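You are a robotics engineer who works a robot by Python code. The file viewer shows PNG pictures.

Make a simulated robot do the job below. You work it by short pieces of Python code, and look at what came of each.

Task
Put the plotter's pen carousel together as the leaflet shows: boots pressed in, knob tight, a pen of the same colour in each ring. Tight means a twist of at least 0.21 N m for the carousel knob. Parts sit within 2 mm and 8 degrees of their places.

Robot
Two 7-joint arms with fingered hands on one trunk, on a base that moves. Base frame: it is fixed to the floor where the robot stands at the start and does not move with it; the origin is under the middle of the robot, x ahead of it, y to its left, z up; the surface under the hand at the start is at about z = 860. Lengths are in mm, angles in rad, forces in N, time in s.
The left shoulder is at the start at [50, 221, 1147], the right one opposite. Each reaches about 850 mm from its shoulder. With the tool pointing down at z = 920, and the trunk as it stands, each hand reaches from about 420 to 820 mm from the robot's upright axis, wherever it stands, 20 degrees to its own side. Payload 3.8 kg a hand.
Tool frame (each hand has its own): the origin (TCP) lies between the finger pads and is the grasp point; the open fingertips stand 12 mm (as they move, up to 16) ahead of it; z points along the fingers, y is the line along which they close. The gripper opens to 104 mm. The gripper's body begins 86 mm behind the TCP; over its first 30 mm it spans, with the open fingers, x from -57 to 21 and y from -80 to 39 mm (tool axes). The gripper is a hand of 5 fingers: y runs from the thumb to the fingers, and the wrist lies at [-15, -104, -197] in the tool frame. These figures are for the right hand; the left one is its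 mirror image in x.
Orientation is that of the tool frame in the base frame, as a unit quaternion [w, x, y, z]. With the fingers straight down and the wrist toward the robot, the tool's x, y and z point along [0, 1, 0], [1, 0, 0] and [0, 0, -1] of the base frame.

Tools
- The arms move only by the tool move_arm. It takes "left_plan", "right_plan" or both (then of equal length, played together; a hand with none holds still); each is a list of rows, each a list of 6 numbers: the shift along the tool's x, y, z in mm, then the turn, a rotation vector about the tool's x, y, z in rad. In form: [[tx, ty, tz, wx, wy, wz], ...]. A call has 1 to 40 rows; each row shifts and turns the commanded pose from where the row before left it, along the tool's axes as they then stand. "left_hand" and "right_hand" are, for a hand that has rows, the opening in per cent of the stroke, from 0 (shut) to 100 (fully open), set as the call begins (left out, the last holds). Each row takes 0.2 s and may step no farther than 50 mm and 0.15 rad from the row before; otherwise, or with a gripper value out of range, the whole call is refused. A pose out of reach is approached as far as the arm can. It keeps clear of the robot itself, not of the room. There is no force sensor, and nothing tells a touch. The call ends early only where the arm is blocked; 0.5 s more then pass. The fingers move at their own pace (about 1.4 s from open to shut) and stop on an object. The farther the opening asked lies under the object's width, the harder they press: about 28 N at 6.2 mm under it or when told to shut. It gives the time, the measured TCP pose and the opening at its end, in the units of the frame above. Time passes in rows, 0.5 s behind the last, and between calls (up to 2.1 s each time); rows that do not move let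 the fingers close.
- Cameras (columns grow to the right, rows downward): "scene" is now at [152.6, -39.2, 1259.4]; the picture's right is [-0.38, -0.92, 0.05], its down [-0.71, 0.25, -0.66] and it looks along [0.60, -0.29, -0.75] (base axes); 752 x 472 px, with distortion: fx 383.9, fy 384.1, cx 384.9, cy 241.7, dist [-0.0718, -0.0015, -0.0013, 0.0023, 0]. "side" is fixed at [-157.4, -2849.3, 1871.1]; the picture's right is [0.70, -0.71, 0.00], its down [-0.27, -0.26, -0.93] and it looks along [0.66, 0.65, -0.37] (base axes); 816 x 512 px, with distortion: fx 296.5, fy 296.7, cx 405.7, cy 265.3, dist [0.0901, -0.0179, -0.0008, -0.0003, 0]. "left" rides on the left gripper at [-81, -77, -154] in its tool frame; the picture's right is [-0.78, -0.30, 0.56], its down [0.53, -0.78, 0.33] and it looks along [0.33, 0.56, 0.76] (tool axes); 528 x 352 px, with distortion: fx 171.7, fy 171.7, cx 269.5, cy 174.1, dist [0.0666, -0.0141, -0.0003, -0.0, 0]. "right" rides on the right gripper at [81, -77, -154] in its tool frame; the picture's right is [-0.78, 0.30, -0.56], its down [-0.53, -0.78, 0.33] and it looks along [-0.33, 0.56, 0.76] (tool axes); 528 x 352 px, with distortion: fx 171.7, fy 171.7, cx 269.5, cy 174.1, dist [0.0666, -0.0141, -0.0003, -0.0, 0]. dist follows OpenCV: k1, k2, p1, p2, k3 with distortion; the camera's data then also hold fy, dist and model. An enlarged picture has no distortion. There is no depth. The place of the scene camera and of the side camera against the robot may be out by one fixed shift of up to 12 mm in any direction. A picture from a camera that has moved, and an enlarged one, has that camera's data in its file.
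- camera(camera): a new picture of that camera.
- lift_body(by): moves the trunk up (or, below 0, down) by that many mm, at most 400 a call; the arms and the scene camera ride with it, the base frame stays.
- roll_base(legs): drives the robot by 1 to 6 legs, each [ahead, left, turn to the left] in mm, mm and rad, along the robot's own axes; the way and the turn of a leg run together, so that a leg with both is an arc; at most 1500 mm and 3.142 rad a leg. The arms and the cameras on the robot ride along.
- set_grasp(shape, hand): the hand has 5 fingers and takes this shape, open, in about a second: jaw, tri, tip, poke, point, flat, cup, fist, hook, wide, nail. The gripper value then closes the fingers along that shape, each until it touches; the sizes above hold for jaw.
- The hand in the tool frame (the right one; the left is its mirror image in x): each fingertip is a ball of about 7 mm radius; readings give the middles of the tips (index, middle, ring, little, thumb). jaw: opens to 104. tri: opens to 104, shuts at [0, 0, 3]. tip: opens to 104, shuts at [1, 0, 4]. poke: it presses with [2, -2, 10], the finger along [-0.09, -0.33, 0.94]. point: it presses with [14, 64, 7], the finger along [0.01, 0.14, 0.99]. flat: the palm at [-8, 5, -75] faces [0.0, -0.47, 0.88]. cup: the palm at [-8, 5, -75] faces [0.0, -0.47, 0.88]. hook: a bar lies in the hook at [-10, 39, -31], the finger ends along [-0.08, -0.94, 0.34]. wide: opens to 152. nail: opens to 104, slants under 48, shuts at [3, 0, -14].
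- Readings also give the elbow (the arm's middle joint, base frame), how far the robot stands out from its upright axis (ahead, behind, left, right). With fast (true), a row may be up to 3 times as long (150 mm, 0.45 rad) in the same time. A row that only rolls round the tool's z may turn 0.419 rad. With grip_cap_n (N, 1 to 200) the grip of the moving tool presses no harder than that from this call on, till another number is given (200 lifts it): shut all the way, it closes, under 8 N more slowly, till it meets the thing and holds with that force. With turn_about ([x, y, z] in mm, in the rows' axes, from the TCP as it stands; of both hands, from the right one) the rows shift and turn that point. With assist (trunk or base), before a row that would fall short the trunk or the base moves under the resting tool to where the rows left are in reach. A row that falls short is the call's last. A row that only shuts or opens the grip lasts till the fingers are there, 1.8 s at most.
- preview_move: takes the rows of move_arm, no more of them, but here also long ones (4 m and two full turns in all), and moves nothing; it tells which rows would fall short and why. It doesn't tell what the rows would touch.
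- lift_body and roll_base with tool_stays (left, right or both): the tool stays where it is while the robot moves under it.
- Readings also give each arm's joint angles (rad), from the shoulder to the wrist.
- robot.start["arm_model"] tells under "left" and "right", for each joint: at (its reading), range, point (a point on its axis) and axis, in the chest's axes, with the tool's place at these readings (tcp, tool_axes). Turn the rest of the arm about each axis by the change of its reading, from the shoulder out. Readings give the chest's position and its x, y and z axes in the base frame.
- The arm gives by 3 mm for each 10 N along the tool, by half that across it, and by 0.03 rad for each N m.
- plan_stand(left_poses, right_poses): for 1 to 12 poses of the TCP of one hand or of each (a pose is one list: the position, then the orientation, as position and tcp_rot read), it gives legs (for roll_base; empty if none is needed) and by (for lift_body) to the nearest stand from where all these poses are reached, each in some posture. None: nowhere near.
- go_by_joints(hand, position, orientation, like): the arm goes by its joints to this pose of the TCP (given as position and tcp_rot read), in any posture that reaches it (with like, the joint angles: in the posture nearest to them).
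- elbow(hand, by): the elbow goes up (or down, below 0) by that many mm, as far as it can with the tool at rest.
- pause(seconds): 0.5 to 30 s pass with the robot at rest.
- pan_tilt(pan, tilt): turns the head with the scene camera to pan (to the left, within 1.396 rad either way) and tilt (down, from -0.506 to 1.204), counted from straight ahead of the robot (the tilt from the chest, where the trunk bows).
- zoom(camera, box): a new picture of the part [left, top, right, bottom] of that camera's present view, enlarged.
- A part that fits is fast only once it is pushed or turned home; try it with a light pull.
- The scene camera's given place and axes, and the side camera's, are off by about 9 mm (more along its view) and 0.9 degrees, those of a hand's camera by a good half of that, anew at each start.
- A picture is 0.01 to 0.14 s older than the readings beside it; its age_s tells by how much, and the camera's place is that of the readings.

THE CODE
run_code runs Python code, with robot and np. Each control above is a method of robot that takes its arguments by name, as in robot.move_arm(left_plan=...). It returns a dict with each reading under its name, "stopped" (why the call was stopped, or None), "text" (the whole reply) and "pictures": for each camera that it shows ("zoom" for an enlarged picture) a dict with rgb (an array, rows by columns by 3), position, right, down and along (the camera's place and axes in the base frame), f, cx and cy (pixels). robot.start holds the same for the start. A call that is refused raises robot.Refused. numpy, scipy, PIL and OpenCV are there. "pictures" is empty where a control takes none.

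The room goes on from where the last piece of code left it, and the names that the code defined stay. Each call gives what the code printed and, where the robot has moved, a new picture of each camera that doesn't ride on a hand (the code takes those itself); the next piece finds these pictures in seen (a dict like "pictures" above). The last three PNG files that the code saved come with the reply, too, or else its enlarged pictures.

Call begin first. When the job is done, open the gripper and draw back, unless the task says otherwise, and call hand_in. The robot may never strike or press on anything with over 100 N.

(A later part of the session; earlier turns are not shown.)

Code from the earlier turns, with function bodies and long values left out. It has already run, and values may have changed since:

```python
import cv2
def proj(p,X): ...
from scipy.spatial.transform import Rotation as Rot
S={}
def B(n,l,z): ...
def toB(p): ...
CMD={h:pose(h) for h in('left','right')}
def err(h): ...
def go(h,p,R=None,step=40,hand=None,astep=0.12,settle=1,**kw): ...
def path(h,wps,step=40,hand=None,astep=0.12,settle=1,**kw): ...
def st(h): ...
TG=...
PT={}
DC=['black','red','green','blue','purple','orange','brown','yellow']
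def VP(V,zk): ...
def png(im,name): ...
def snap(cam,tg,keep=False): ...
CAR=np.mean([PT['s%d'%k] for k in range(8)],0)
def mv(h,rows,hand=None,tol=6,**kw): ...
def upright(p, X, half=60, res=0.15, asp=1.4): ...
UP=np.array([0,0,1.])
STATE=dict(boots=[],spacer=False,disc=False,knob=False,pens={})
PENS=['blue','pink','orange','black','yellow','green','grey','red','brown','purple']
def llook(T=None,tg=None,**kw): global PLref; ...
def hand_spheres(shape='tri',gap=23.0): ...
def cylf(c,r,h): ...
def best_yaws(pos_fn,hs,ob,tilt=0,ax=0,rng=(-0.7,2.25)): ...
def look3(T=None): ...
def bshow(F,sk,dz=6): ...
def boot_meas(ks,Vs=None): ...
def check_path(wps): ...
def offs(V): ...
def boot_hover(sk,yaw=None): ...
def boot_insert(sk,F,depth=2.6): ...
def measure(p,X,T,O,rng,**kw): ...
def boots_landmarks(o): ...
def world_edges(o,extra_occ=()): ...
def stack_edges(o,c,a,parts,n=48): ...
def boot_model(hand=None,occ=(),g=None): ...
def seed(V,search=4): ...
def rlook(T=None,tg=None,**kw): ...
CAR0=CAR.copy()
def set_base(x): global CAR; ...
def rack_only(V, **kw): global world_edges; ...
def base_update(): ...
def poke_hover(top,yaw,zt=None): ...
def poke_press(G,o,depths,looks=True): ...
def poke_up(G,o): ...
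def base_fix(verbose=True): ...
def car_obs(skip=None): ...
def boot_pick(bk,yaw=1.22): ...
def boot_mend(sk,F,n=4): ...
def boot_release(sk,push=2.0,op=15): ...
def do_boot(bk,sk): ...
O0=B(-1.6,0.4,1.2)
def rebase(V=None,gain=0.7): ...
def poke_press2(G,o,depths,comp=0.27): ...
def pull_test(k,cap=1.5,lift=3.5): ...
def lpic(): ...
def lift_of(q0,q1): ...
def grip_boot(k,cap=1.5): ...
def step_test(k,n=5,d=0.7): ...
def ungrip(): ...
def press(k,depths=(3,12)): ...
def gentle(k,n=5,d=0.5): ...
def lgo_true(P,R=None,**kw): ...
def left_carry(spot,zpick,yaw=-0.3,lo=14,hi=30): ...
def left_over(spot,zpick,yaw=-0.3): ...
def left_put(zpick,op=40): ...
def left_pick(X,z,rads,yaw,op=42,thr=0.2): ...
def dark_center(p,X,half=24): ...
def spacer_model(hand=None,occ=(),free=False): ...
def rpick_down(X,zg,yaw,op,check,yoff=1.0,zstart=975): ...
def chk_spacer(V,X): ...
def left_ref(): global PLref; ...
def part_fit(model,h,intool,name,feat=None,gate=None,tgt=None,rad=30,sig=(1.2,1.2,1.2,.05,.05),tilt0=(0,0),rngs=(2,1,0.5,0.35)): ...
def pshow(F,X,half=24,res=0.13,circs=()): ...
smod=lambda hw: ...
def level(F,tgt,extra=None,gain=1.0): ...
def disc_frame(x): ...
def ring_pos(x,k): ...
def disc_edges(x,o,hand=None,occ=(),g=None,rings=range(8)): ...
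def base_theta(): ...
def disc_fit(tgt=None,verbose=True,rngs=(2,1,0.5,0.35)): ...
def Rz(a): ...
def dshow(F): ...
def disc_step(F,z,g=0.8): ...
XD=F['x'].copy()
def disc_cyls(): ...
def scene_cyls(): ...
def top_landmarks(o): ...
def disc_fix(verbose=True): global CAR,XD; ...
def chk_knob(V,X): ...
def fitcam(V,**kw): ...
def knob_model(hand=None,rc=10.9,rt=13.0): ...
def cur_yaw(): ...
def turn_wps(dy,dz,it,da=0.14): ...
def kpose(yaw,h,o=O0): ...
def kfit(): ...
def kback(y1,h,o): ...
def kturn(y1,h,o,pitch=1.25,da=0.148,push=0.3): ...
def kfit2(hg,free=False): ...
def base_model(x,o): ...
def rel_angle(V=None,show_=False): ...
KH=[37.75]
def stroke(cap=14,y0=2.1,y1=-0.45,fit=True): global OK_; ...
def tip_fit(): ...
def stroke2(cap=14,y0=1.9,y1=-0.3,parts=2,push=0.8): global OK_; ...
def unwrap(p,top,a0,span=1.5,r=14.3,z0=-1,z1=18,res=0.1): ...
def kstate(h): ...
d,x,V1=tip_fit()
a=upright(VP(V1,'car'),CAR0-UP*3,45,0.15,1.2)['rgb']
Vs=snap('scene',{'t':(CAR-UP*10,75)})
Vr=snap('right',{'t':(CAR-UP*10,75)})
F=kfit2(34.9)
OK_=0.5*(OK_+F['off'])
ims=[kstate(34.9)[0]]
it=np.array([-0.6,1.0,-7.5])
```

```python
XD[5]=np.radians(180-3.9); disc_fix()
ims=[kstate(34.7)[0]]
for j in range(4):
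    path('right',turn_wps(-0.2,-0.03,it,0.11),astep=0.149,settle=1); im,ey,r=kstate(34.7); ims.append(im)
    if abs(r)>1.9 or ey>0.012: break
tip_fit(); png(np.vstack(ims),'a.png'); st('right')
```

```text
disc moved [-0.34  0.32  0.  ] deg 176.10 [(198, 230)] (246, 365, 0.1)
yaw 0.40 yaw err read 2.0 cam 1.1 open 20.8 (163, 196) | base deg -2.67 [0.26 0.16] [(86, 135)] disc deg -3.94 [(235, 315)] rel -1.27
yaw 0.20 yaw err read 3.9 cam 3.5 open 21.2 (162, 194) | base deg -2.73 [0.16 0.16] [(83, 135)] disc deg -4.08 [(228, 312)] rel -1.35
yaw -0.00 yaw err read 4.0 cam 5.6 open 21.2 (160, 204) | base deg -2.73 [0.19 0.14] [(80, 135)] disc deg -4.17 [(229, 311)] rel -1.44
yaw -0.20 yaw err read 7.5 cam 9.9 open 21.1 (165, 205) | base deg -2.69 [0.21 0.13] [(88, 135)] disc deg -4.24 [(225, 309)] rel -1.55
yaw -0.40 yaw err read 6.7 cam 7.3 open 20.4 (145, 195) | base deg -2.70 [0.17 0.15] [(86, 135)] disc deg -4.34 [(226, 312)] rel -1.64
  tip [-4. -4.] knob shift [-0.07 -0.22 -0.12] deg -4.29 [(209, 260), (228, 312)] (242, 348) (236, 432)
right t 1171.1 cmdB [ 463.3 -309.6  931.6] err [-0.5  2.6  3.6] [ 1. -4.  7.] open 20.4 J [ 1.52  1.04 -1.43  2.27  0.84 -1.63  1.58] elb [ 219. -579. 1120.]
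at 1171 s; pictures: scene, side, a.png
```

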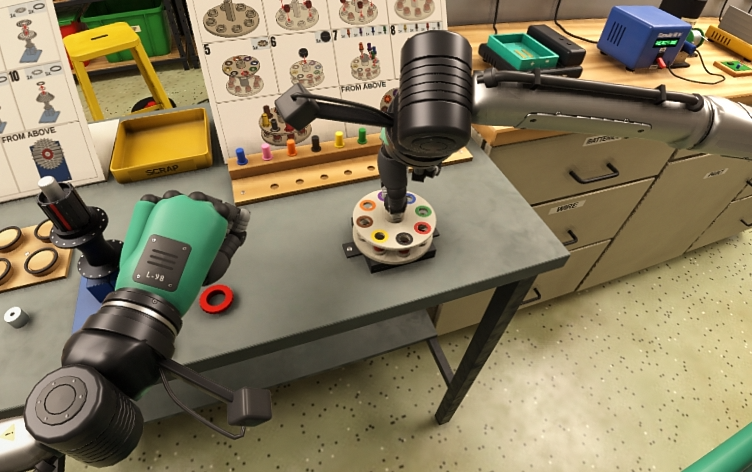

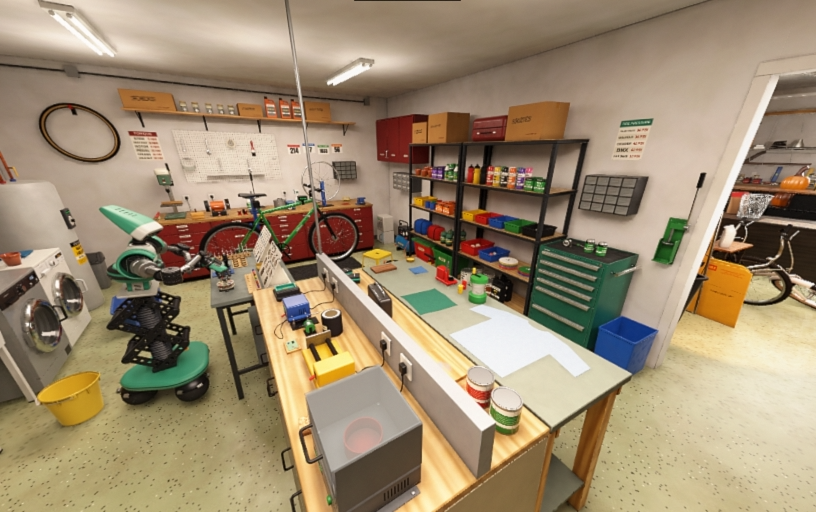

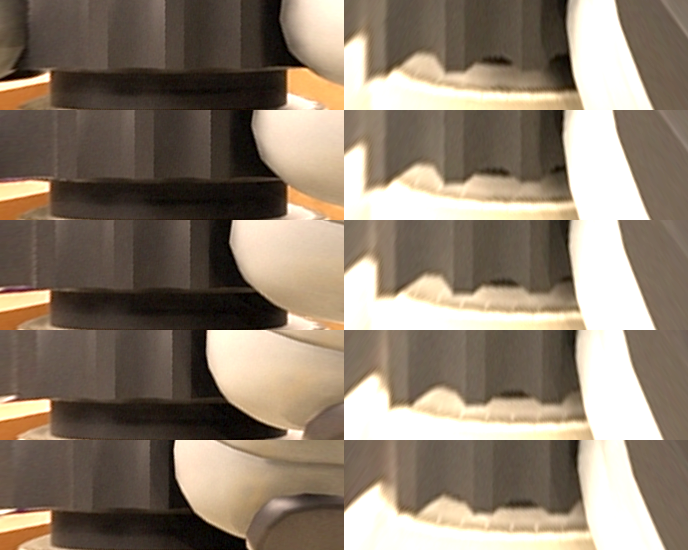

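```python
def yawmeas(n=2):
    out=[]
    for i in range(n):
        Vr=rlook(tg={'car':TG['car'],'t':(CAR+UP*47,26),'p':(B(655,-330,900),90)}); out.append(Rot.from_matrix(Vr['tool'][1]@CMD['right'][1].T).as_rotvec()[2]*1000)
    return round(err('right')[1][2]*1000,1),np.round(out,1)
print('held',yawmeas(),S['right_joint angles'])
mv('right',[[0]*6]*3,hand=40); disc_fix(); print('free',yawmeas(),S['right_joint angles']); F=kfit2(34.5); rel_angle(F['Vs'][0])
png(pshow(F,CAR+UP*38,half=24,res=0.12),'a.png')
```

```text
held (np.float64(6.7), array([5.1, 5.1])) [1.52, 1.045, -1.429, 2.274, 0.836, -1.627, 1.58]
disc moved [-0.19  0.21 -0.  ] deg 176.20 [(235, 255)] (263, 359, 0.09)
free (np.float64(0.4), array([-1.7, -1.7])) [1.52, 1.045, -1.429, 2.271, 0.838, -1.634, 1.581]
knob h 35.01 xy [-0.21  0.48] [(37, 43), (2, 4), (30, 32)] camq [(309, 493), (237, 250), (166, 213)] in tool [-0.41 -1.09 -9.18] true-cmd [-0.72  0.53  2.84]
base deg -2.57 [0.21 0.17] [(88, 135)] disc deg -3.86 [(225, 308)] rel -1.30
at 1173 s; pictures: scene, side, a.png
```

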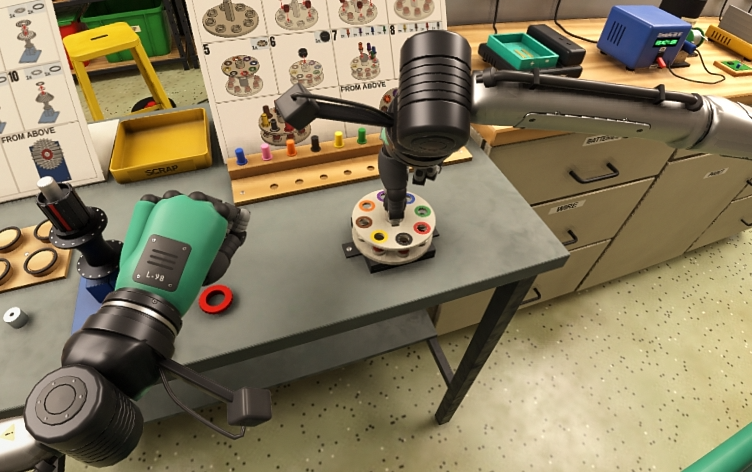

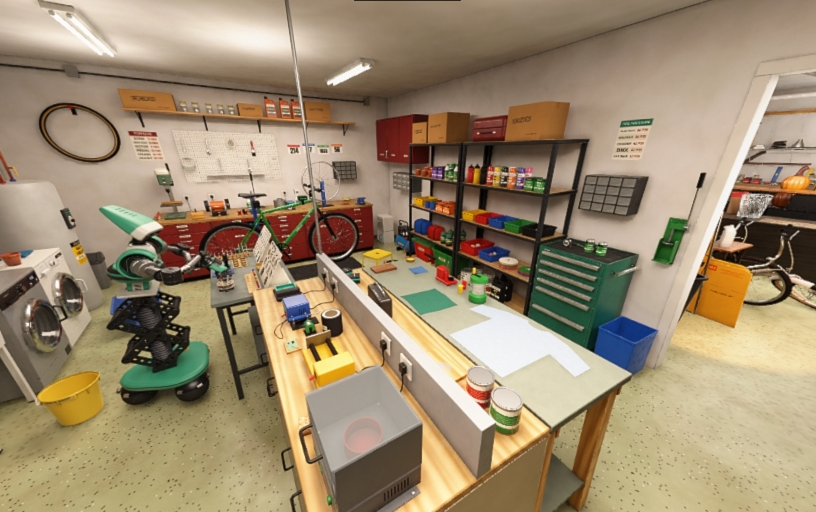

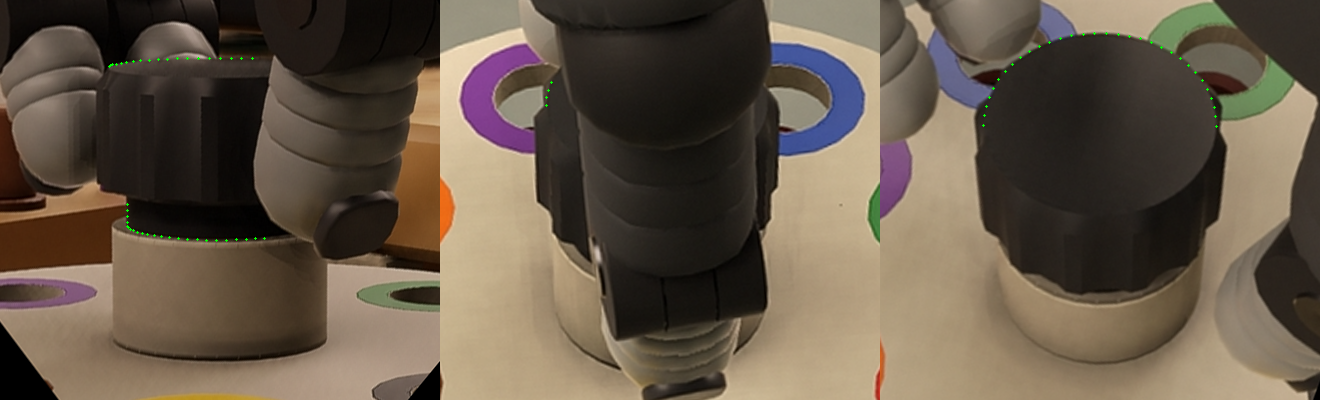

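```python
OK_=B(-1.3,0.5,2.6)
kback(1.5,33.9,OK_); F=kfit2(34.9); OK_=0.4*OK_+0.6*F['off']; go('right',*kpose(1.5,33.9,OK_),step=2,settle=1)
ims=[kstate(34.9)[0]]
mv('right',[[0]*6],hand=0,grip_cap_n=24); go('right',CMD['right'][0]-UP*2.0,None,step=2,settle=1); tip_fit()
ims.append(kstate(34.9)[0]); it=np.array([-0.6,0.8,-7.5])
for j in range(5):
    path('right',turn_wps(-0.2,0,it,0.11),astep=0.149,settle=1); im,ey,r=kstate(34.9); ims.append(im)
    if abs(r)>2.2 or ey>0.016: break
tip_fit(); print('held',yawmeas(1),S['right_joint angles'])
mv('right',[[0]*6]*3,hand=40); disc_fix(); print('free',yawmeas(1),S['right_joint angles']); ims.append(kstate(34.9)[0])
png(np.vstack(ims),'a.png')
```

```text
knob h 34.81 xy [0.06 0.38] [(38, 52), (41, 47), (28, 33)] camq [(288, 436), (202, 251), (168, 224)] in tool [-0.35  1.25 -7.64] true-cmd [-1.02  0.69  2.36]
yaw 1.50 yaw err read 0.5 cam 1.3 open 42.4 (155, 213) | base deg -2.55 [0.28 0.13] [(85, 135)] disc deg -3.87 [(225, 309)] rel -1.32
  tip [-4.  1.] knob shift [ 0.06 -0.61 -0.3 ] deg -2.48 [(184, 244), (228, 312)] (217, 347) (235, 407)
yaw 1.50 yaw err read 0.5 cam -0.7 open 20.7 (77, 203) | base deg -1.08 [0.23 0.05] [(91, 135)] disc deg -2.56 [(221, 312)] rel -1.48
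yaw 1.30 yaw err read 0.3 cam -0.6 open 17.8 (86, 204) | base deg -1.60 [0.29 0.16] [(89, 135)] disc deg -3.00 [(221, 310)] rel -1.40
yaw 1.10 yaw err read 3.5 cam 7.0 open 17.0 (152, 198) | base deg -2.60 [0.25 0.12] [(83, 135)] disc deg -4.33 [(228, 310)] rel -1.72
yaw 0.90 yaw err read 8.0 cam 10.8 open 17.0 (127, 214) | base deg -2.61 [0.3  0.13] [(86, 135)] disc deg -4.53 [(223, 311)] rel -1.91
yaw 0.70 yaw err read -1.4 cam -2.5 open 9.4 (24, 199) | base deg -0.34 [-0.05 -0.05] [(41, 135)] disc deg -3.80 [(62, 314)] rel -3.46
  tip [ 1. 18.] knob shift [1.43 0.46 0.37] deg -5.13 [(42, 227), (79, 314)] (235, 359) (235, 445)
held (np.float64(-1.4), array([-2.7])) [1.503, 1.307, -1.405, 2.166, 1.393, -0.929, 0.195]
disc moved [ 0.28 -0.33  0.  ] deg 177.26 [(196, 246)] (225, 379, 0.1)
free (np.float64(-2.5), array([-3.1])) [1.499, 1.309, -1.407, 2.168, 1.391, -0.929, 0.194]
yaw 0.70 yaw err read -2.5 cam -3.0 open 42.9 (169, 212) | base deg -1.32 [0.27 0.16] [(69, 135)] disc deg -2.79 [(230, 315)] rel -1.46
at 1185 s; pictures: scene, side, a.png
```

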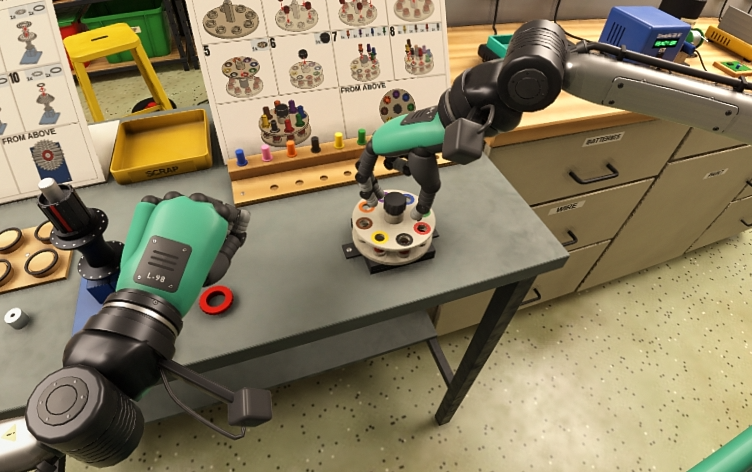

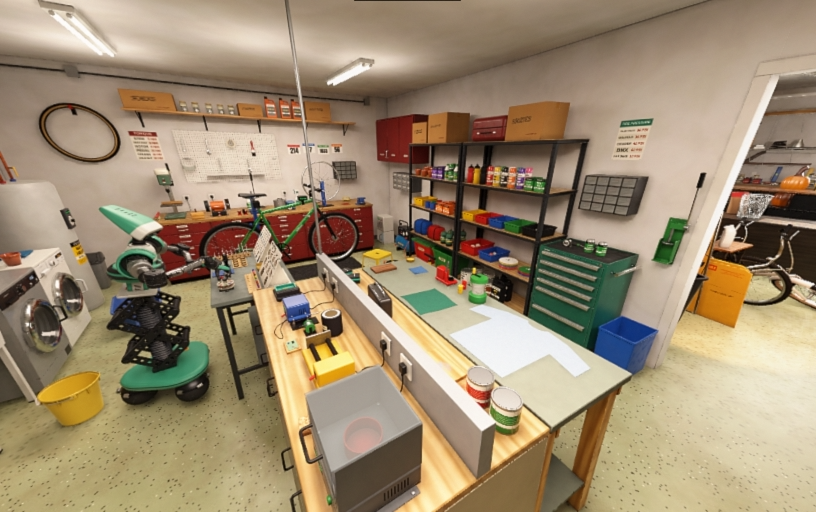

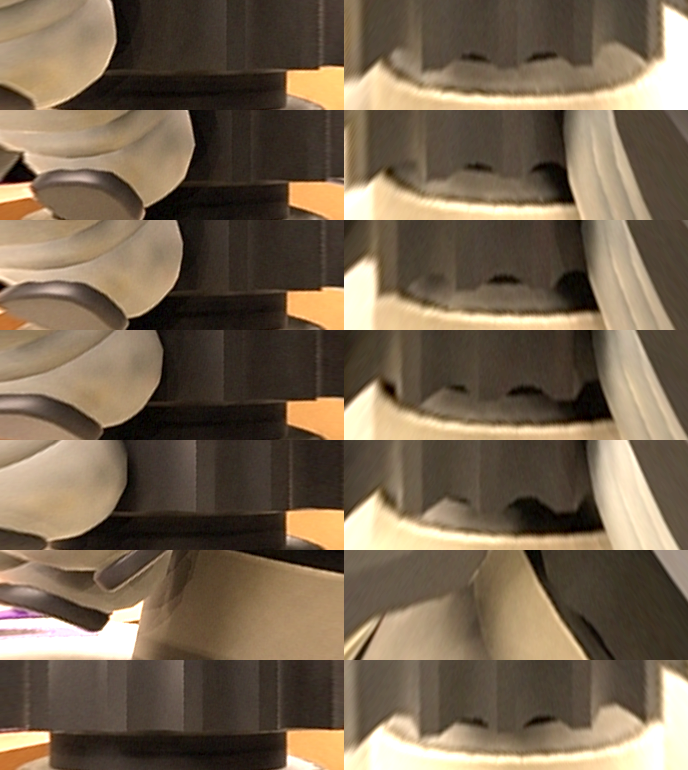

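```python
go('right',CMD['right'][0]+UP*45,None,step=10); disc_fix(); d,x,V1=tip_fit(); F=kfit2(34.8); rel_angle(F['Vs'][0])
Vs=snap('scene',{'t':(CAR-UP*0,85)}); Vr=snap('right',{'t':(CAR-UP*0,85)})
png(upright(VP(F['Vs'][0],'car'),CAR0+UP*12,52,0.13,1.4)['rgb'],'b.png')
png(np.hstack([upright(VP(V,'t'),CAR-UP*0,75,0.25,1.2)['rgb'] for V in (Vs,Vr)]),'c.png')
```

```text
disc moved [ 0.12 -0.06  0.  ] deg 177.27 [(253, 304)] (220, 276, 0.1)
  tip [-6.  2.] knob shift [ 0.11 -0.15 -0.43] deg -2.77 [(248, 304), (244, 315)] (217, 276) (255, 495)
knob h 34.91 xy [0.   0.39] [(43, 68), (44, 47), (21, 32)] camq [(324, 563), (255, 302), (240, 282)] in tool [-1.37  1.54 34.13] true-cmd [-1.78  0.82  1.1 ]
base deg -1.24 [0.28 0.14] [(68, 135)] disc deg -2.71 [(236, 315)] rel -1.47
at 1186 s; pictures: scene, side, b.png, c.png
```

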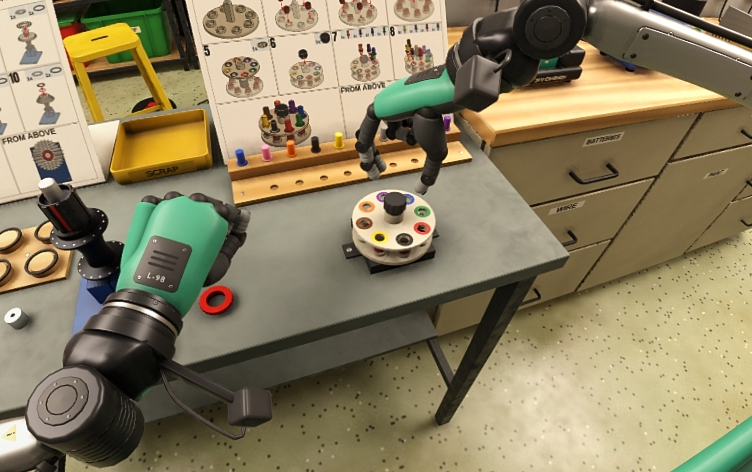

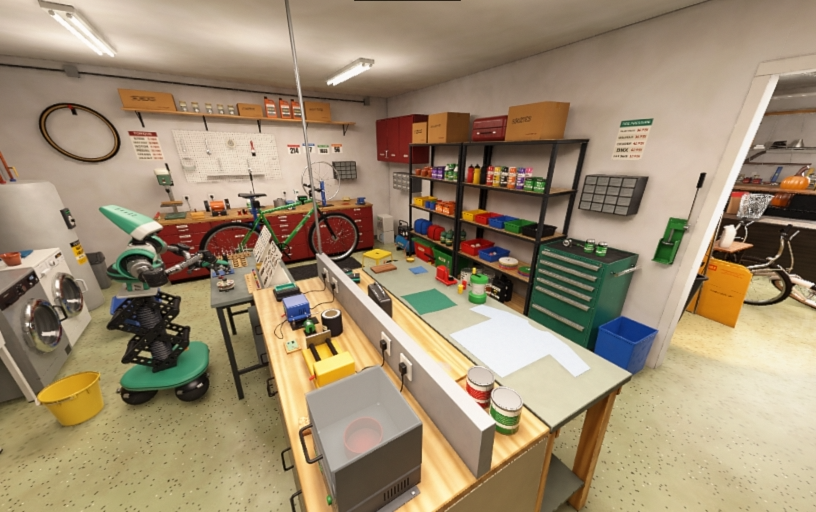

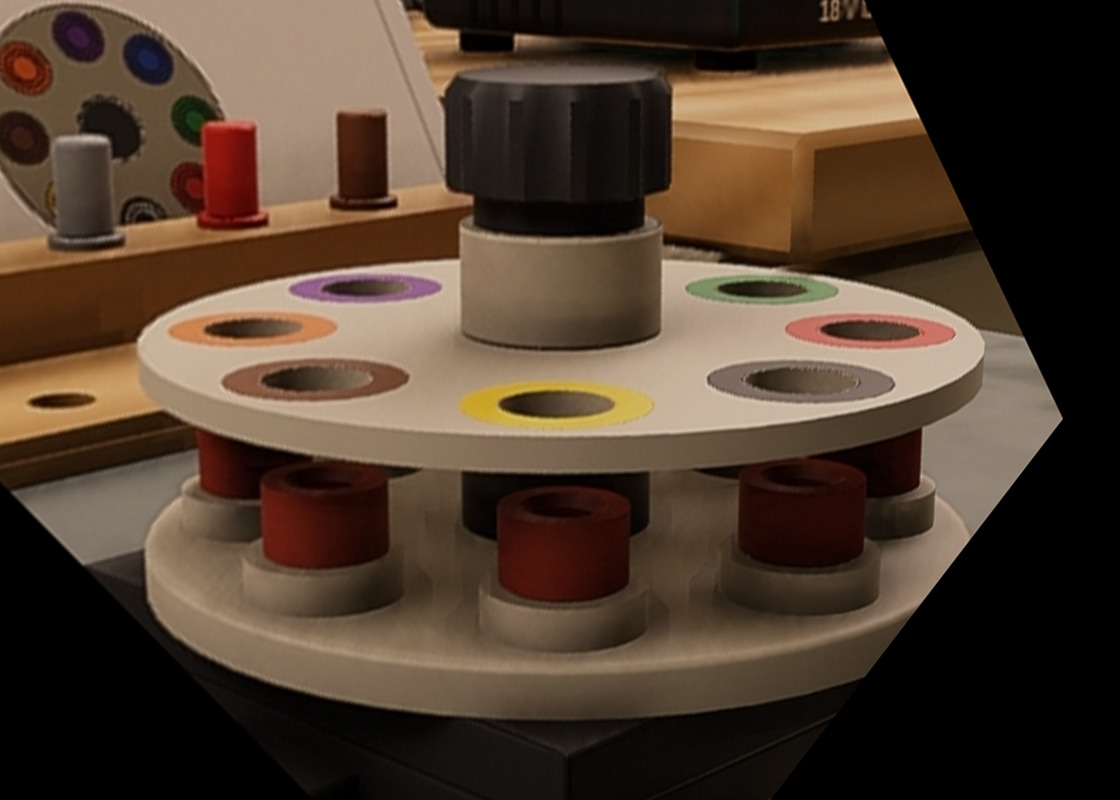

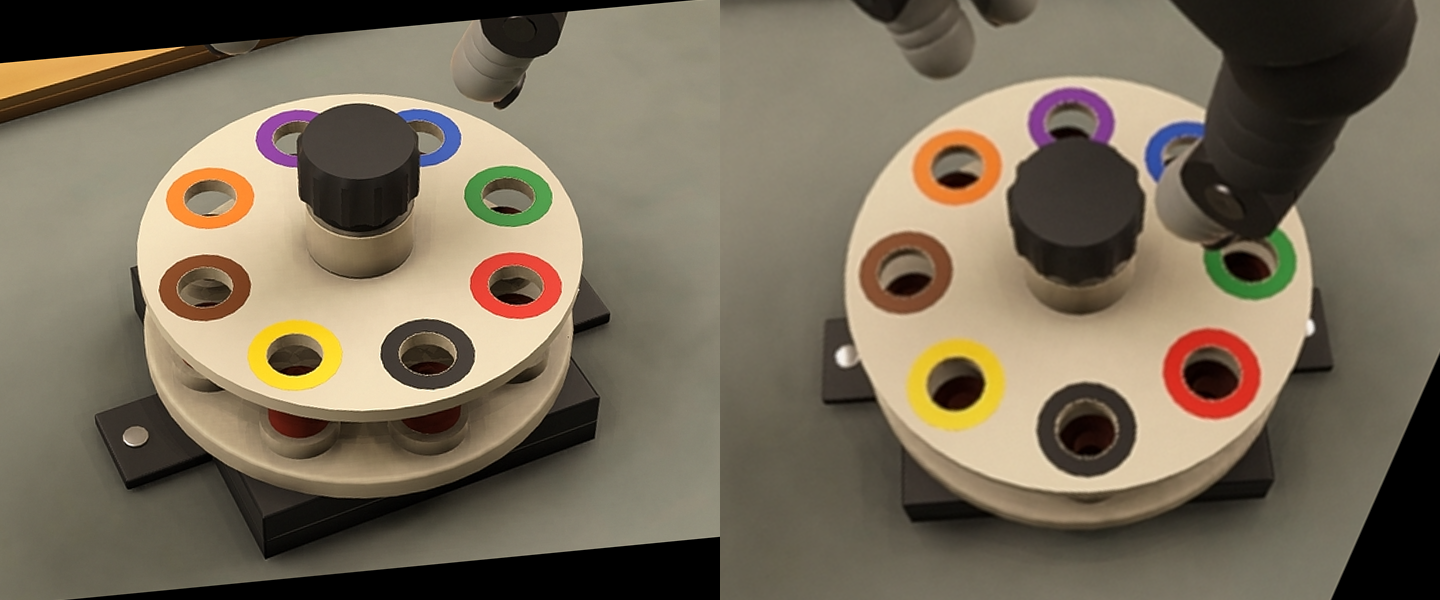

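```python
OK_=0.5*(F['off']+B(-1.4,0.7,1.8))
go('right',*kpose(1.15,35.6+12,OK_),step=10,settle=0); go('right',*kpose(1.15,35.6,OK_),step=4,settle=1); F=kfit2(34.9)
OK_=0.4*OK_+0.6*F['off']; go('right',*kpose(1.15,35.6,OK_),step=2,settle=1)
def shiftpx(a,b):
    g=lambda im:np.gradient(cv2.GaussianBlur(im[:50,150:290].astype(np.float32).mean((0,2))[None],(0,0),1.2)[0])
    ga,gb=g(a),g(b); c=[np.sum(ga[25:-25]*np.roll(gb,-s)[25:-25]) for s in range(-24,25)]; return int(np.argmax(c))-24
ims=[kstate(34.9)[0]]
mv('right',[[0]*6],hand=0,grip_cap_n=17); go('right',CMD['right'][0]-UP*1.2,None,step=2,settle=1); op0=S['right_opening']
ims.append(kstate(34.9)[0]); it=np.array([-0.6,0.8,-6])
for j in range(8):
    path('right',turn_wps(-0.07,0,it,0.11),astep=0.149,settle=1); im,ey,r=kstate(34.9); ims.append(im); sh=shiftpx(ims[0],im); print('   knob moved rad',round(sh/143,3),'z err',err('right')[0][2].round(1))
    if ey>0.008 or S['right_opening']<op0-3.5 or S['right_opening']<18.5: break
print('held',yawmeas(1))
mv('right',[[0]*6]*3,hand=40); disc_fix(); print('free',yawmeas(1)); ims.append(kstate(34.9)[0]); print('   knob moved rad',round(shiftpx(ims[0],ims[-1])/143,3))
png(np.vstack(ims),'a.png')
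```

```text
knob h 34.82 xy [0.05 0.34] [(42, 68), (45, 47), (30, 32)] camq [(299, 496), (207, 253), (176, 219)] in tool [-0.62  1.51 -4.98] true-cmd [-1.77  0.66  2.18]
yaw 1.15 yaw err read -2.3 cam -2.5 open 42.8 (175, 221) | base deg -1.35 [0.26 0.13] [(72, 135)] disc deg -2.76 [(231, 315)] rel -1.41
yaw 1.15 yaw err read -2.3 cam -1.8 open 21.1 (172, 201) | base deg -1.39 [0.25 0.08] [(71, 135)] disc deg -2.92 [(222, 315)] rel -1.53
yaw 1.08 yaw err read 0.1 cam 2.4 open 21.0 (137, 198) | base deg -1.69 [0.22 0.06] [(77, 135)] disc deg -3.22 [(225, 315)] rel -1.53
   knob moved rad 0.0 z err 2.7
yaw 1.01 yaw err read 5.4 cam 8.1 open 20.9 (144, 197) | base deg -1.70 [0.2  0.09] [(77, 135)] disc deg -3.28 [(230, 315)] rel -1.58
   knob moved rad -0.007 z err 4.0
held (np.float64(5.4), array([8.5]))
disc moved [-0.24  0.1   0.  ] deg 176.78 [(218, 263)] (211, 363, 0.1)
free (np.float64(3.6), array([2.4]))
yaw 1.01 yaw err read 3.6 cam 2.5 open 42.7 (176, 221) | base deg -1.77 [0.3  0.13] [(72, 135)] disc deg -3.25 [(226, 315)] rel -1.48
   knob moved rad -0.007
at 1195 s; pictures: scene, side, a.png
```

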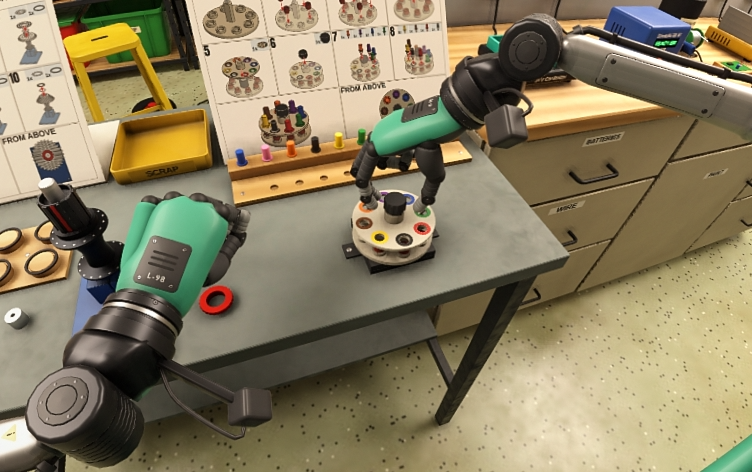

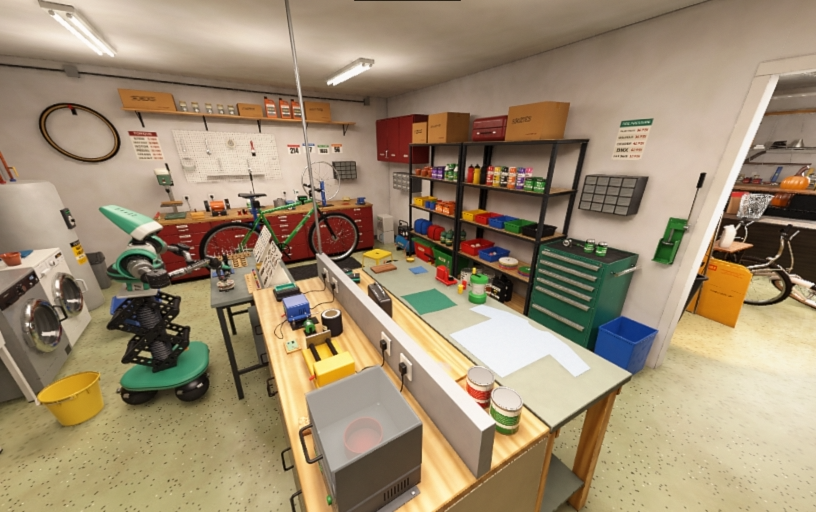

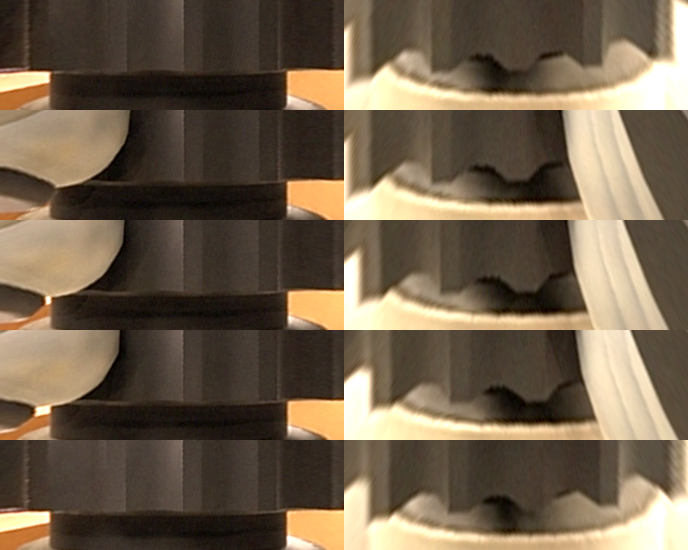

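```python
def torque_test(y0,n,cap,da=0.08,push=1.2,hg=35.3):
    global OK_
    go('right',*kpose(y0,hg,OK_),step=4,astep=0.1,settle=1); F=kfit2(34.9)
    OK_=0.4*OK_+0.6*F['off']; go('right',*kpose(y0,hg,OK_),step=2,settle=1)
    ims=[kstate(34.9)[0]]
    mv('right',[[0]*6],hand=0,grip_cap_n=cap); go('right',CMD['right'][0]-UP*push,None,step=2,settle=1); op0=S['right_opening']
    it=np.array([-0.6,0.8,-6]); tot=0; last=ims[0]
    for j in range(n):
        path('right',turn_wps(-da,0,it,0.11),astep=0.149,settle=1); im,ey,r=kstate(34.9); ims.append(im); tot+=shiftpx(last,im); last=im; print('   knob moved rad',round(tot/143,3),'z err',err('right')[0][2].round(1))
        d,x,_=tip_fit()
        if S['right_opening']<18.0 or d[2]>0.8 or tot<-0.3*143: break
    a=err('right')[1][2]; ja=np.array(S['right_joint angles'])
    mv('right',[[0]*6]*3,hand=40); b=err('right')[1][2]; print('SPRING BACK mrad %.1f -> %.2f N m'%((a-b)*1000,(a-b)/0.03),np.array(S['right_joint angles'])-ja)
    disc_fix(); ims.append(kstate(34.9)[0]); print('   knob moved rad',round((tot+shiftpx(last,ims[-1]))/143,3))
    png(np.vstack(ims),'a.png')
torque_test(1.2,7,19)
```

```text
knob h 34.82 xy [-0.    0.38] [(43, 68), (45, 47), (29, 32)] camq [(296, 488), (216, 254), (159, 217)] in tool [-0.64  2.08 -6.18] true-cmd [-2.14  0.11  1.73]
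yaw 1.20 yaw err read 0.9 cam -0.4 open 42.7 (167, 216) | base deg -1.77 [0.28 0.16] [(71, 135)] disc deg -3.22 [(228, 315)] rel -1.45
yaw 1.12 yaw err read -1.3 cam -4.2 open 18.8 (146, 195) | base deg -1.45 [0.26 0.12] [(75, 135)] disc deg -2.99 [(222, 315)] rel -1.54
   knob moved rad 0.014 z err 2.9
  tip [-5.  2.] knob shift [-0.5  -0.28 -0.32] deg -2.87 [(192, 252), (230, 315)] (216, 352) (240, 410)
yaw 1.04 yaw err read 5.9 cam 7.4 open 18.8 (114, 197) | base deg -2.45 [0.15 0.  ] [(84, 135)] disc deg -3.99 [(235, 311)] rel -1.54
   knob moved rad -0.014 z err 0.8
  tip [-5.  1.] knob shift [-0.14  0.11 -0.32] deg -4.04 [(190, 244), (231, 311)] (209, 369) (240, 402)
yaw 0.96 yaw err read 5.3 cam 5.0 open 17.9 (86, 204) | base deg -2.53 [0.16 0.05] [(78, 135)] disc deg -4.19 [(233, 314)] rel -1.66
   knob moved rad -0.021 z err 1.1
  tip [-4.  0.] knob shift [ 0.09 -0.06 -0.3 ] deg -4.23 [(160, 242), (230, 315)] (217, 360) (237, 411)
SPRING BACK mrad 4.5 -> 0.15 N m [ 0.   -0.    0.    0.   -0.    0.    0.01]
disc moved [-0.29  0.31 -0.  ] deg 175.99 [(215, 263)] (211, 357, 0.09)
yaw 0.96 yaw err read 0.8 cam 0.4 open 42.0 (186, 237) | base deg -2.52 [0.27 0.18] [(77, 135)] disc deg -4.10 [(219, 315)] rel -1.58
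   knob moved rad -0.021
at 1203 s; pictures: scene, side, a.png
```

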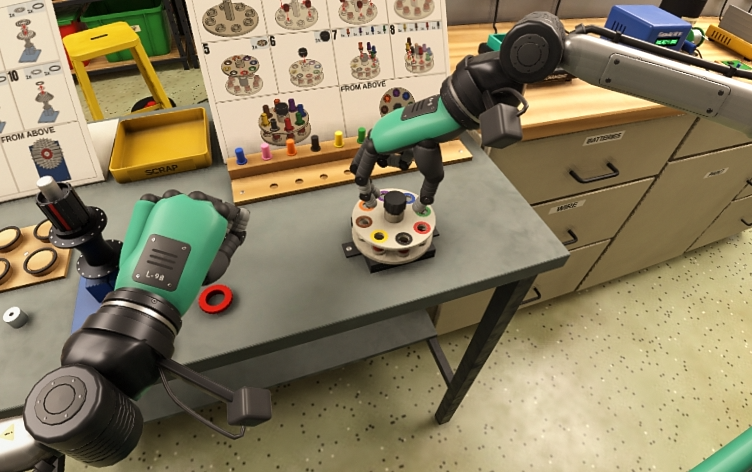

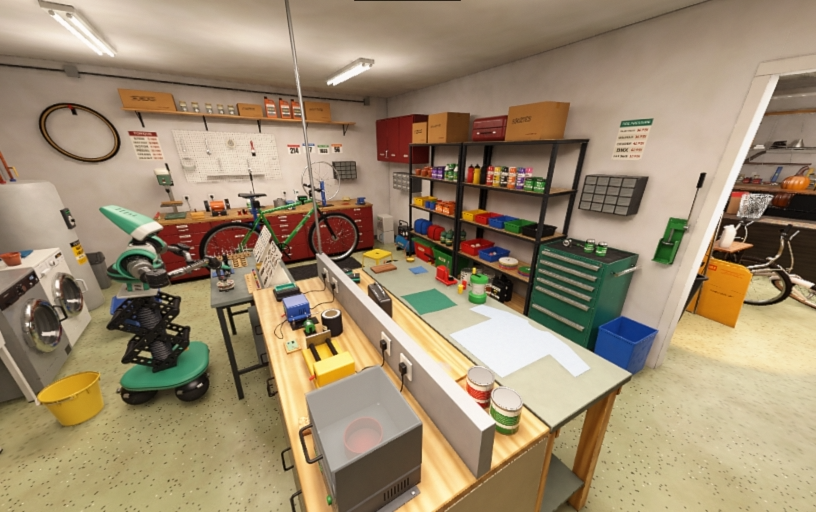

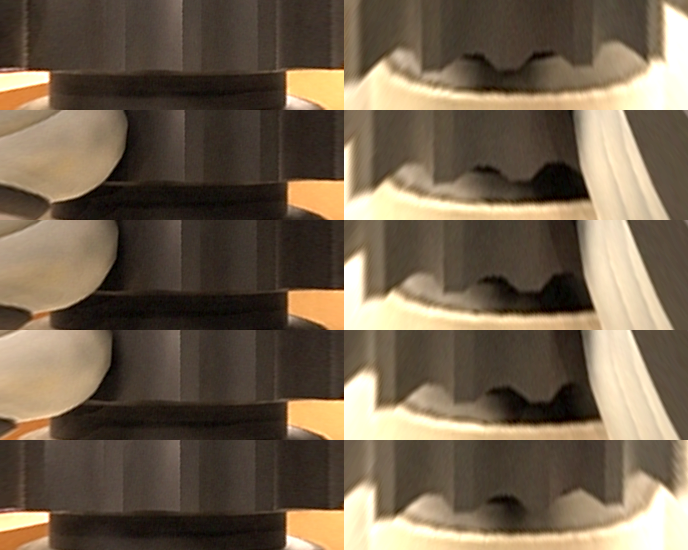

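```python
def torque_test(y0,n,cap,hand,da=0.07,push=1.5,hg=36.3,goal=0.25):
    global OK_
    go('right',*kpose(y0,hg,OK_),step=4,astep=0.1,settle=1); F=kfit2(34.9)
    OK_=0.4*OK_+0.6*F['off']; go('right',*kpose(y0,hg,OK_),step=2,settle=1)
    ims=[kstate(34.9)[0]]; big=[]
    mv('right',[[0]*6],hand=hand,grip_cap_n=cap); go('right',CMD['right'][0]-UP*push,None,step=2,settle=1); op0=S['right_opening']
    it=np.array([-0.6,0.8,-6]); tot=0; last=ims[0]
    for j in range(n):
        path('right',turn_wps(-da,0,it,0.11),astep=0.149,settle=1); im,ey,r=kstate(34.9); ims.append(im); tot+=shiftpx(last,im); last=im; print('   knob moved rad',round(tot/143,3),'z err',err('right')[0][2].round(1))
        d,x,V1=tip_fit(); big.append(upright(VP(V1,'car'),CAR0+UP*40,22,0.18,1.5)['rgb'])
        if d[2]>0.6 or np.linalg.norm(d[:2])>1.8 or tot<-goal*143: break
    a=err('right')[1][2]; ja=np.array(S['right_joint angles'])
    mv('right',[[0]*6]*3,hand=40); b=err('right')[1][2]; print('SPRING BACK mrad %.1f -> %.2f N m'%((a-b)*1000,(a-b)/0.03),np.array(S['right_joint angles'])-ja)
    disc_fix(); ims.append(kstate(34.9)[0]); print('   knob moved rad',round((tot+shiftpx(last,ims[-1]))/143,3))
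    png(np.vstack(ims),'a.png'); png(np.hstack([big[0],big[len(big)//2],big[-1]]),'b.png')
torque_test(1.4,9,21,15)
```

```text
knob h 34.81 xy [0.02 0.38] [(43, 64), (44, 47), (29, 33)] camq [(296, 479), (221, 256), (170, 222)] in tool [-0.53  0.65 -4.73] true-cmd [-1.83  1.11  2.07]
yaw 1.40 yaw err read -1.2 cam -1.0 open 42.0 (166, 221) | base deg -2.46 [0.29 0.11] [(76, 135)] disc deg -4.10 [(229, 315)] rel -1.64
yaw 1.33 yaw err read 1.4 cam 0.6 open 22.7 (162, 209) | base deg -2.35 [0.22 0.1 ] [(79, 135)] disc deg -3.73 [(254, 315)] rel -1.38
   knob moved rad -0.133 z err 2.9
  tip [3. 2.] knob shift [ 0.82 -0.27 -0.  ] deg -3.89 [(215, 251), (240, 315)] (214, 325) (235, 412)
yaw 1.26 yaw err read 5.4 cam 5.8 open 22.9 (166, 207) | base deg -2.24 [0.22 0.09] [(75, 135)] disc deg -3.81 [(252, 315)] rel -1.57
   knob moved rad -0.14 z err 3.0
  tip [3. 2.] knob shift [ 0.87 -0.25  0.04] deg -3.89 [(215, 252), (244, 315)] (205, 329) (229, 417)
yaw 1.19 yaw err read 2.0 cam 3.5 open 22.8 (174, 202) | base deg -2.46 [0.26 0.09] [(75, 135)] disc deg -4.09 [(233, 315)] rel -1.62
   knob moved rad -0.14 z err 2.4
  tip [-2.  2.] knob shift [ 0.55 -0.26 -0.19] deg -4.10 [(205, 247), (243, 315)] (206, 358) (243, 416)
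yaw 1.12 yaw err read 0.6 cam 1.8 open 22.0 (161, 196) | base deg -2.51 [0.2  0.06] [(78, 135)] disc deg -4.03 [(249, 315)] rel -1.52
   knob moved rad -0.147 z err 2.6
  tip [3. 1.] knob shift [ 0.84 -0.26 -0.02] deg -4.22 [(195, 248), (238, 315)] (218, 359) (244, 419)
yaw 1.05 yaw err read 13.0 cam 13.6 open 22.1 (156, 191) | base deg -2.59 [0.23 0.06] [(76, 135)] disc deg -4.22 [(244, 315)] rel -1.62
   knob moved rad -0.147 z err 2.4
  tip [1. 1.] knob shift [ 0.46 -0.13  0.  ] deg -4.31 [(209, 245), (232, 315)] (213, 368) (246, 420)
yaw 0.98 yaw err read 11.3 cam 12.7 open 22.1 (163, 198) | base deg -2.65 [0.17 0.1 ] [(75, 135)] disc deg -4.23 [(245, 315)] rel -1.58
   knob moved rad -0.154 z err 2.4
  tip [2. 1.] knob shift [ 0.74 -0.23 -0.04] deg -4.36 [(209, 240), (242, 315)] (220, 359) (242, 421)
yaw 0.91 yaw err read 11.4 cam 12.4 open 21.5 (162, 205) | base deg -2.65 [0.1  0.07] [(78, 135)] disc deg -4.27 [(251, 315)] rel -1.62
   knob moved rad -0.154 z err 2.3
  tip [2. 2.] knob shift [ 0.6  -0.16 -0.07] deg -4.42 [(202, 240), (236, 315)] (221, 354) (244, 421)
yaw 0.84 yaw err read 14.4 cam 14.7 open 21.4 (134, 209) | base deg -2.56 [0.15 0.02] [(81, 135)] disc deg -4.33 [(251, 315)] rel -1.76
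   knob moved rad -0.161 z err 2.4
  tip [2. 2.] knob shift [ 0.67 -0.2  -0.04] deg -4.56 [(202, 239), (242, 315)] (226, 350) (248, 428)
yaw 0.77 yaw err read -4.2 cam -1.5 open 18.8 (34, 203) | base deg -0.68 [-0.05 -0.03] [(40, 135)] disc deg -5.37 [(65, 315)] rel -4.69
   knob moved rad -0.126 z err 3.7
  tip [ 7. -8.] knob shift [0.09 0.11 0.23] deg -2.32 [(39, 231), (75, 315)] (204, 334) (259, 451)
SPRING BACK mrad -4.5 -> -0.15 N m [-0.  0. -0.  0. -0. -0.  0.]
disc moved [ 0.34 -0.16  0.  ] deg 177.09 [(220, 257)] (226, 338, 0.1)
yaw 0.77 yaw err read 0.2 cam -1.3 open 43.1 (187, 240) | base deg -1.57 [0.11 0.09] [(75, 135)] disc deg -2.87 [(232, 315)] rel -1.31
   knob moved rad -0.126
at 1214 s; pictures: scene, side, a.png, b.png
```

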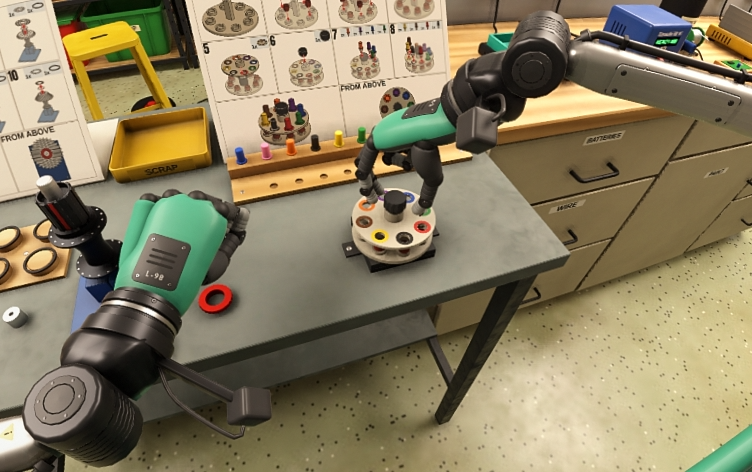

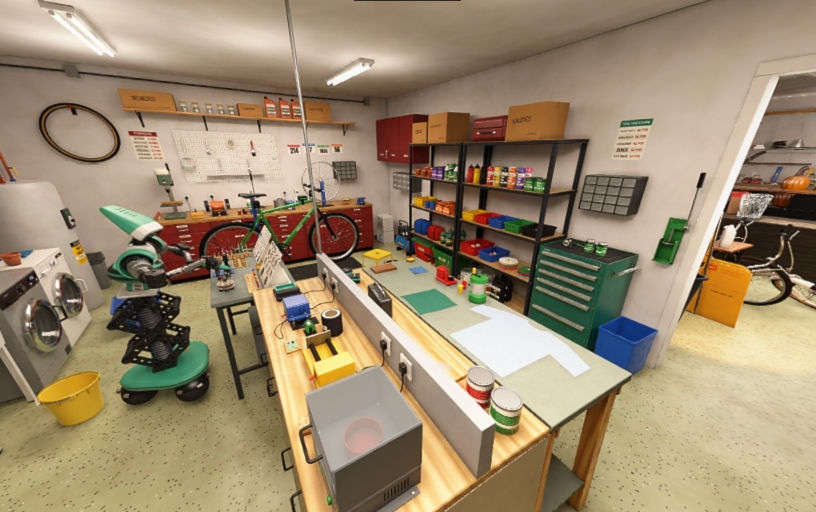

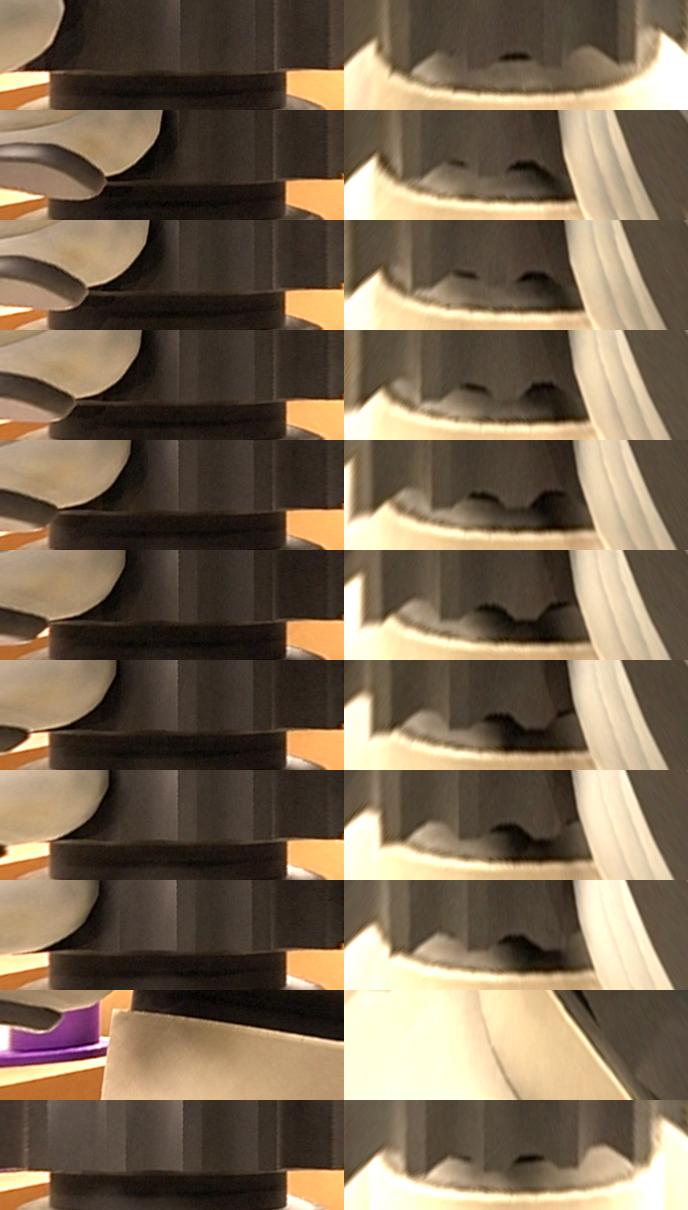

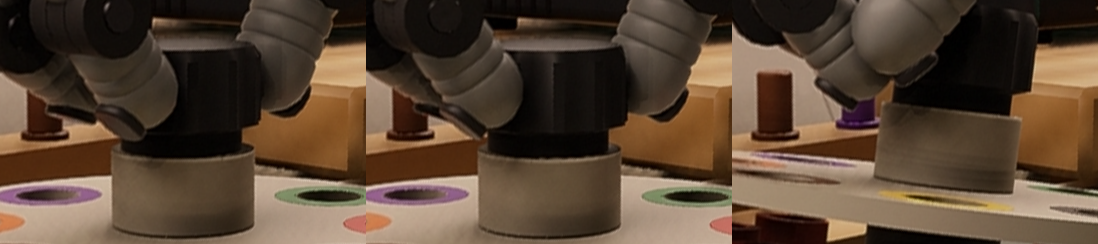

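```python
go('right',CMD['right'][0]+UP*55,None,step=12); STATE['knob']=CAR+UP*53.85; disc_fix(); d,x,V1=tip_fit(); F=kfit2(34.8); rel_angle(F['Vs'][0]); rebase(F['Vs'][2])
png(upright(VP(F['Vs'][0],'car'),CAR0+UP*12,52,0.16,1.4)['rgb'],'b.png')
# leaflet steps 7, 8 and pens
print({c:toB(PT['p_'+c]).round(1) for c in PENS})
hs=hand_spheres('tri',4.0); ht=hand_spheres('tip',6.0)
order=['orange','purple','blue','green','yellow','brown','red','black']
def car_obs(placed):
    o={'knob':cylf(STATE['knob'],14.9,19),'hub':cylf(XD[:3]+UP*13.75,12.9,14),'disc':cylf(XD[:3],54,4)}
    for c in placed: o[c]=cylf(ring_pos(XD,DC.index(c))+UP*23.1,5.9,23)
    return o
for i,c in enumerate(order):
    top=ring_pos(XD,DC.index(c))+UP*23.1
    for nm,h in (('tri',hs),('tip',ht)):
        print(c,nm,best_yaws(lambda R:top-UP*5-R[:,1]*1.0,h,car_obs(order[:i]),rng=(-0.6,2.45)))
```

```text
disc moved [ 0.21 -0.09  0.  ] deg 177.20 [(251, 268)] (255, 315, 0.08)
  tip [-6.  1.] knob shift [ 0.07 -0.19 -0.46] deg -2.81 [(216, 267), (224, 303)] (257, 315) (260, 495)
knob h 34.91 xy [0.01 0.33] [(47, 68), (43, 47), (21, 33)] camq [(325, 551), (254, 268), (233, 240)] in tool [-2.14  1.71 49.2 ] true-cmd [-2.76  1.08  2.79]
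base deg -1.69 [0.05 0.06] [(78, 135)] disc deg -2.78 [(227, 303)] rel -1.10
rebase [-0.81  0.47  1.11] (233, 240, 0.04)
{'blue': array([ 664.2, -138.3,  914.3]), 'pink': array([ 663.3, -177.4,  914.4]), 'orange': array([ 662.4, -216.3,  914.5]), 'black': array([ 661.5, -255.2,  914.4]), 'yellow': array([ 660.5, -294.1,  914.7]), 'green': array([ 659.6, -333.1,  914.5]), 'grey': array([ 658.9, -372.1,  914.5]), 'red': array([ 657.9, -411. ,  914.7]), 'brown': array([ 656.9, -449.8,  914.8]), 'purple': array([ 656.1, -488.8,  914.8])}
orange tri [(-0.6, 9.2, 'disc:i3.0'), (-0.55, 9.2, 'disc:i3.0'), (-0.5, 9.2, 'disc:i3.0')]
orange tip [(-0.6, 9.4, 'disc:t3.0'), (-0.55, 9.4, 'disc:t3.0'), (-0.5, 9.4, 'disc:t3.0')]
purple tri [(0.75, 4.5, 'orange:i2.4'), (1.75, 1.2, 'orange:m2.0'), (-0.6, -1.2, 'knob:t2.0')]
purple tip [(0.95, 9.3, 'orange:i2.1'), (2.3, 2.9, 'knob:i1.7'), (1.8, -1.3, 'orange:i2.0')]
blue tri [(-0.05, 4.7, 'knob:t2.1'), (0.95, 1.6, 'purple:i2.0'), (2.1, -3.3, 'knob:m1.7')]
blue tip [(0.15, 9.1, 'knob:t2.1'), (1.5, 3.1, 'purple:i2.0'), (1.0, -1.3, 'purple:i2.0')]
green tri [(-0.6, 1.5, 'blue:i2.3'), (0.15, 1.4, 'blue:i2.0'), (2.4, -1.5, 'knob:m1.9')]
green tip [(-0.6, 9.0, 'blue:i2.1'), (2.4, 9.0, 'knob:m1.1'), (0.7, 2.9, 'blue:i2.0')]
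yellow tri [(0.7, 9.2, 'disc:i3.0'), (0.75, 9.2, 'disc:i3.0'), (0.8, 9.2, 'disc:i3.0')]
yellow tip [(0.1, 9.4, 'disc:t3.0'), (0.15, 9.4, 'disc:t3.0'), (0.2, 9.4, 'disc:t3.0')]
brown tri [(2.2, 2.4, 'knob:t2.0'), (0.75, 2.1, 'yellow:t2.4'), (-0.6, 1.1, 'orange:m2.0')]
brown tip [(2.2, 2.1, 'knob:t2.1'), (-0.15, 1.9, 'orange:i2.0'), (0.8, 1.7, 'knob:t2.0')]
red tri [(1.95, 5.8, 'knob:m2.6'), (2.0, 5.8, 'green:t2.4'), (-0.6, 1.1, 'green:m2.0')]
red tip [(1.7, 9.4, 'disc:t3.0'), (1.75, 9.4, 'disc:t3.0'), (-0.05, 2.7, 'knob:i1.7')]
black tri [(2.35, 2.3, 'knob:t2.0'), (0.95, 1.4, 'knob:m2.1'), (-0.25, -3.8, 'knob:m1.7')]
black tip [(0.5, 3.2, 'knob:i1.9'), (2.35, 2.0, 'red:t2.4'), (1.45, 1.9, 'red:t2.4')]
at 1216 s; pictures: scene, side, b.png
```

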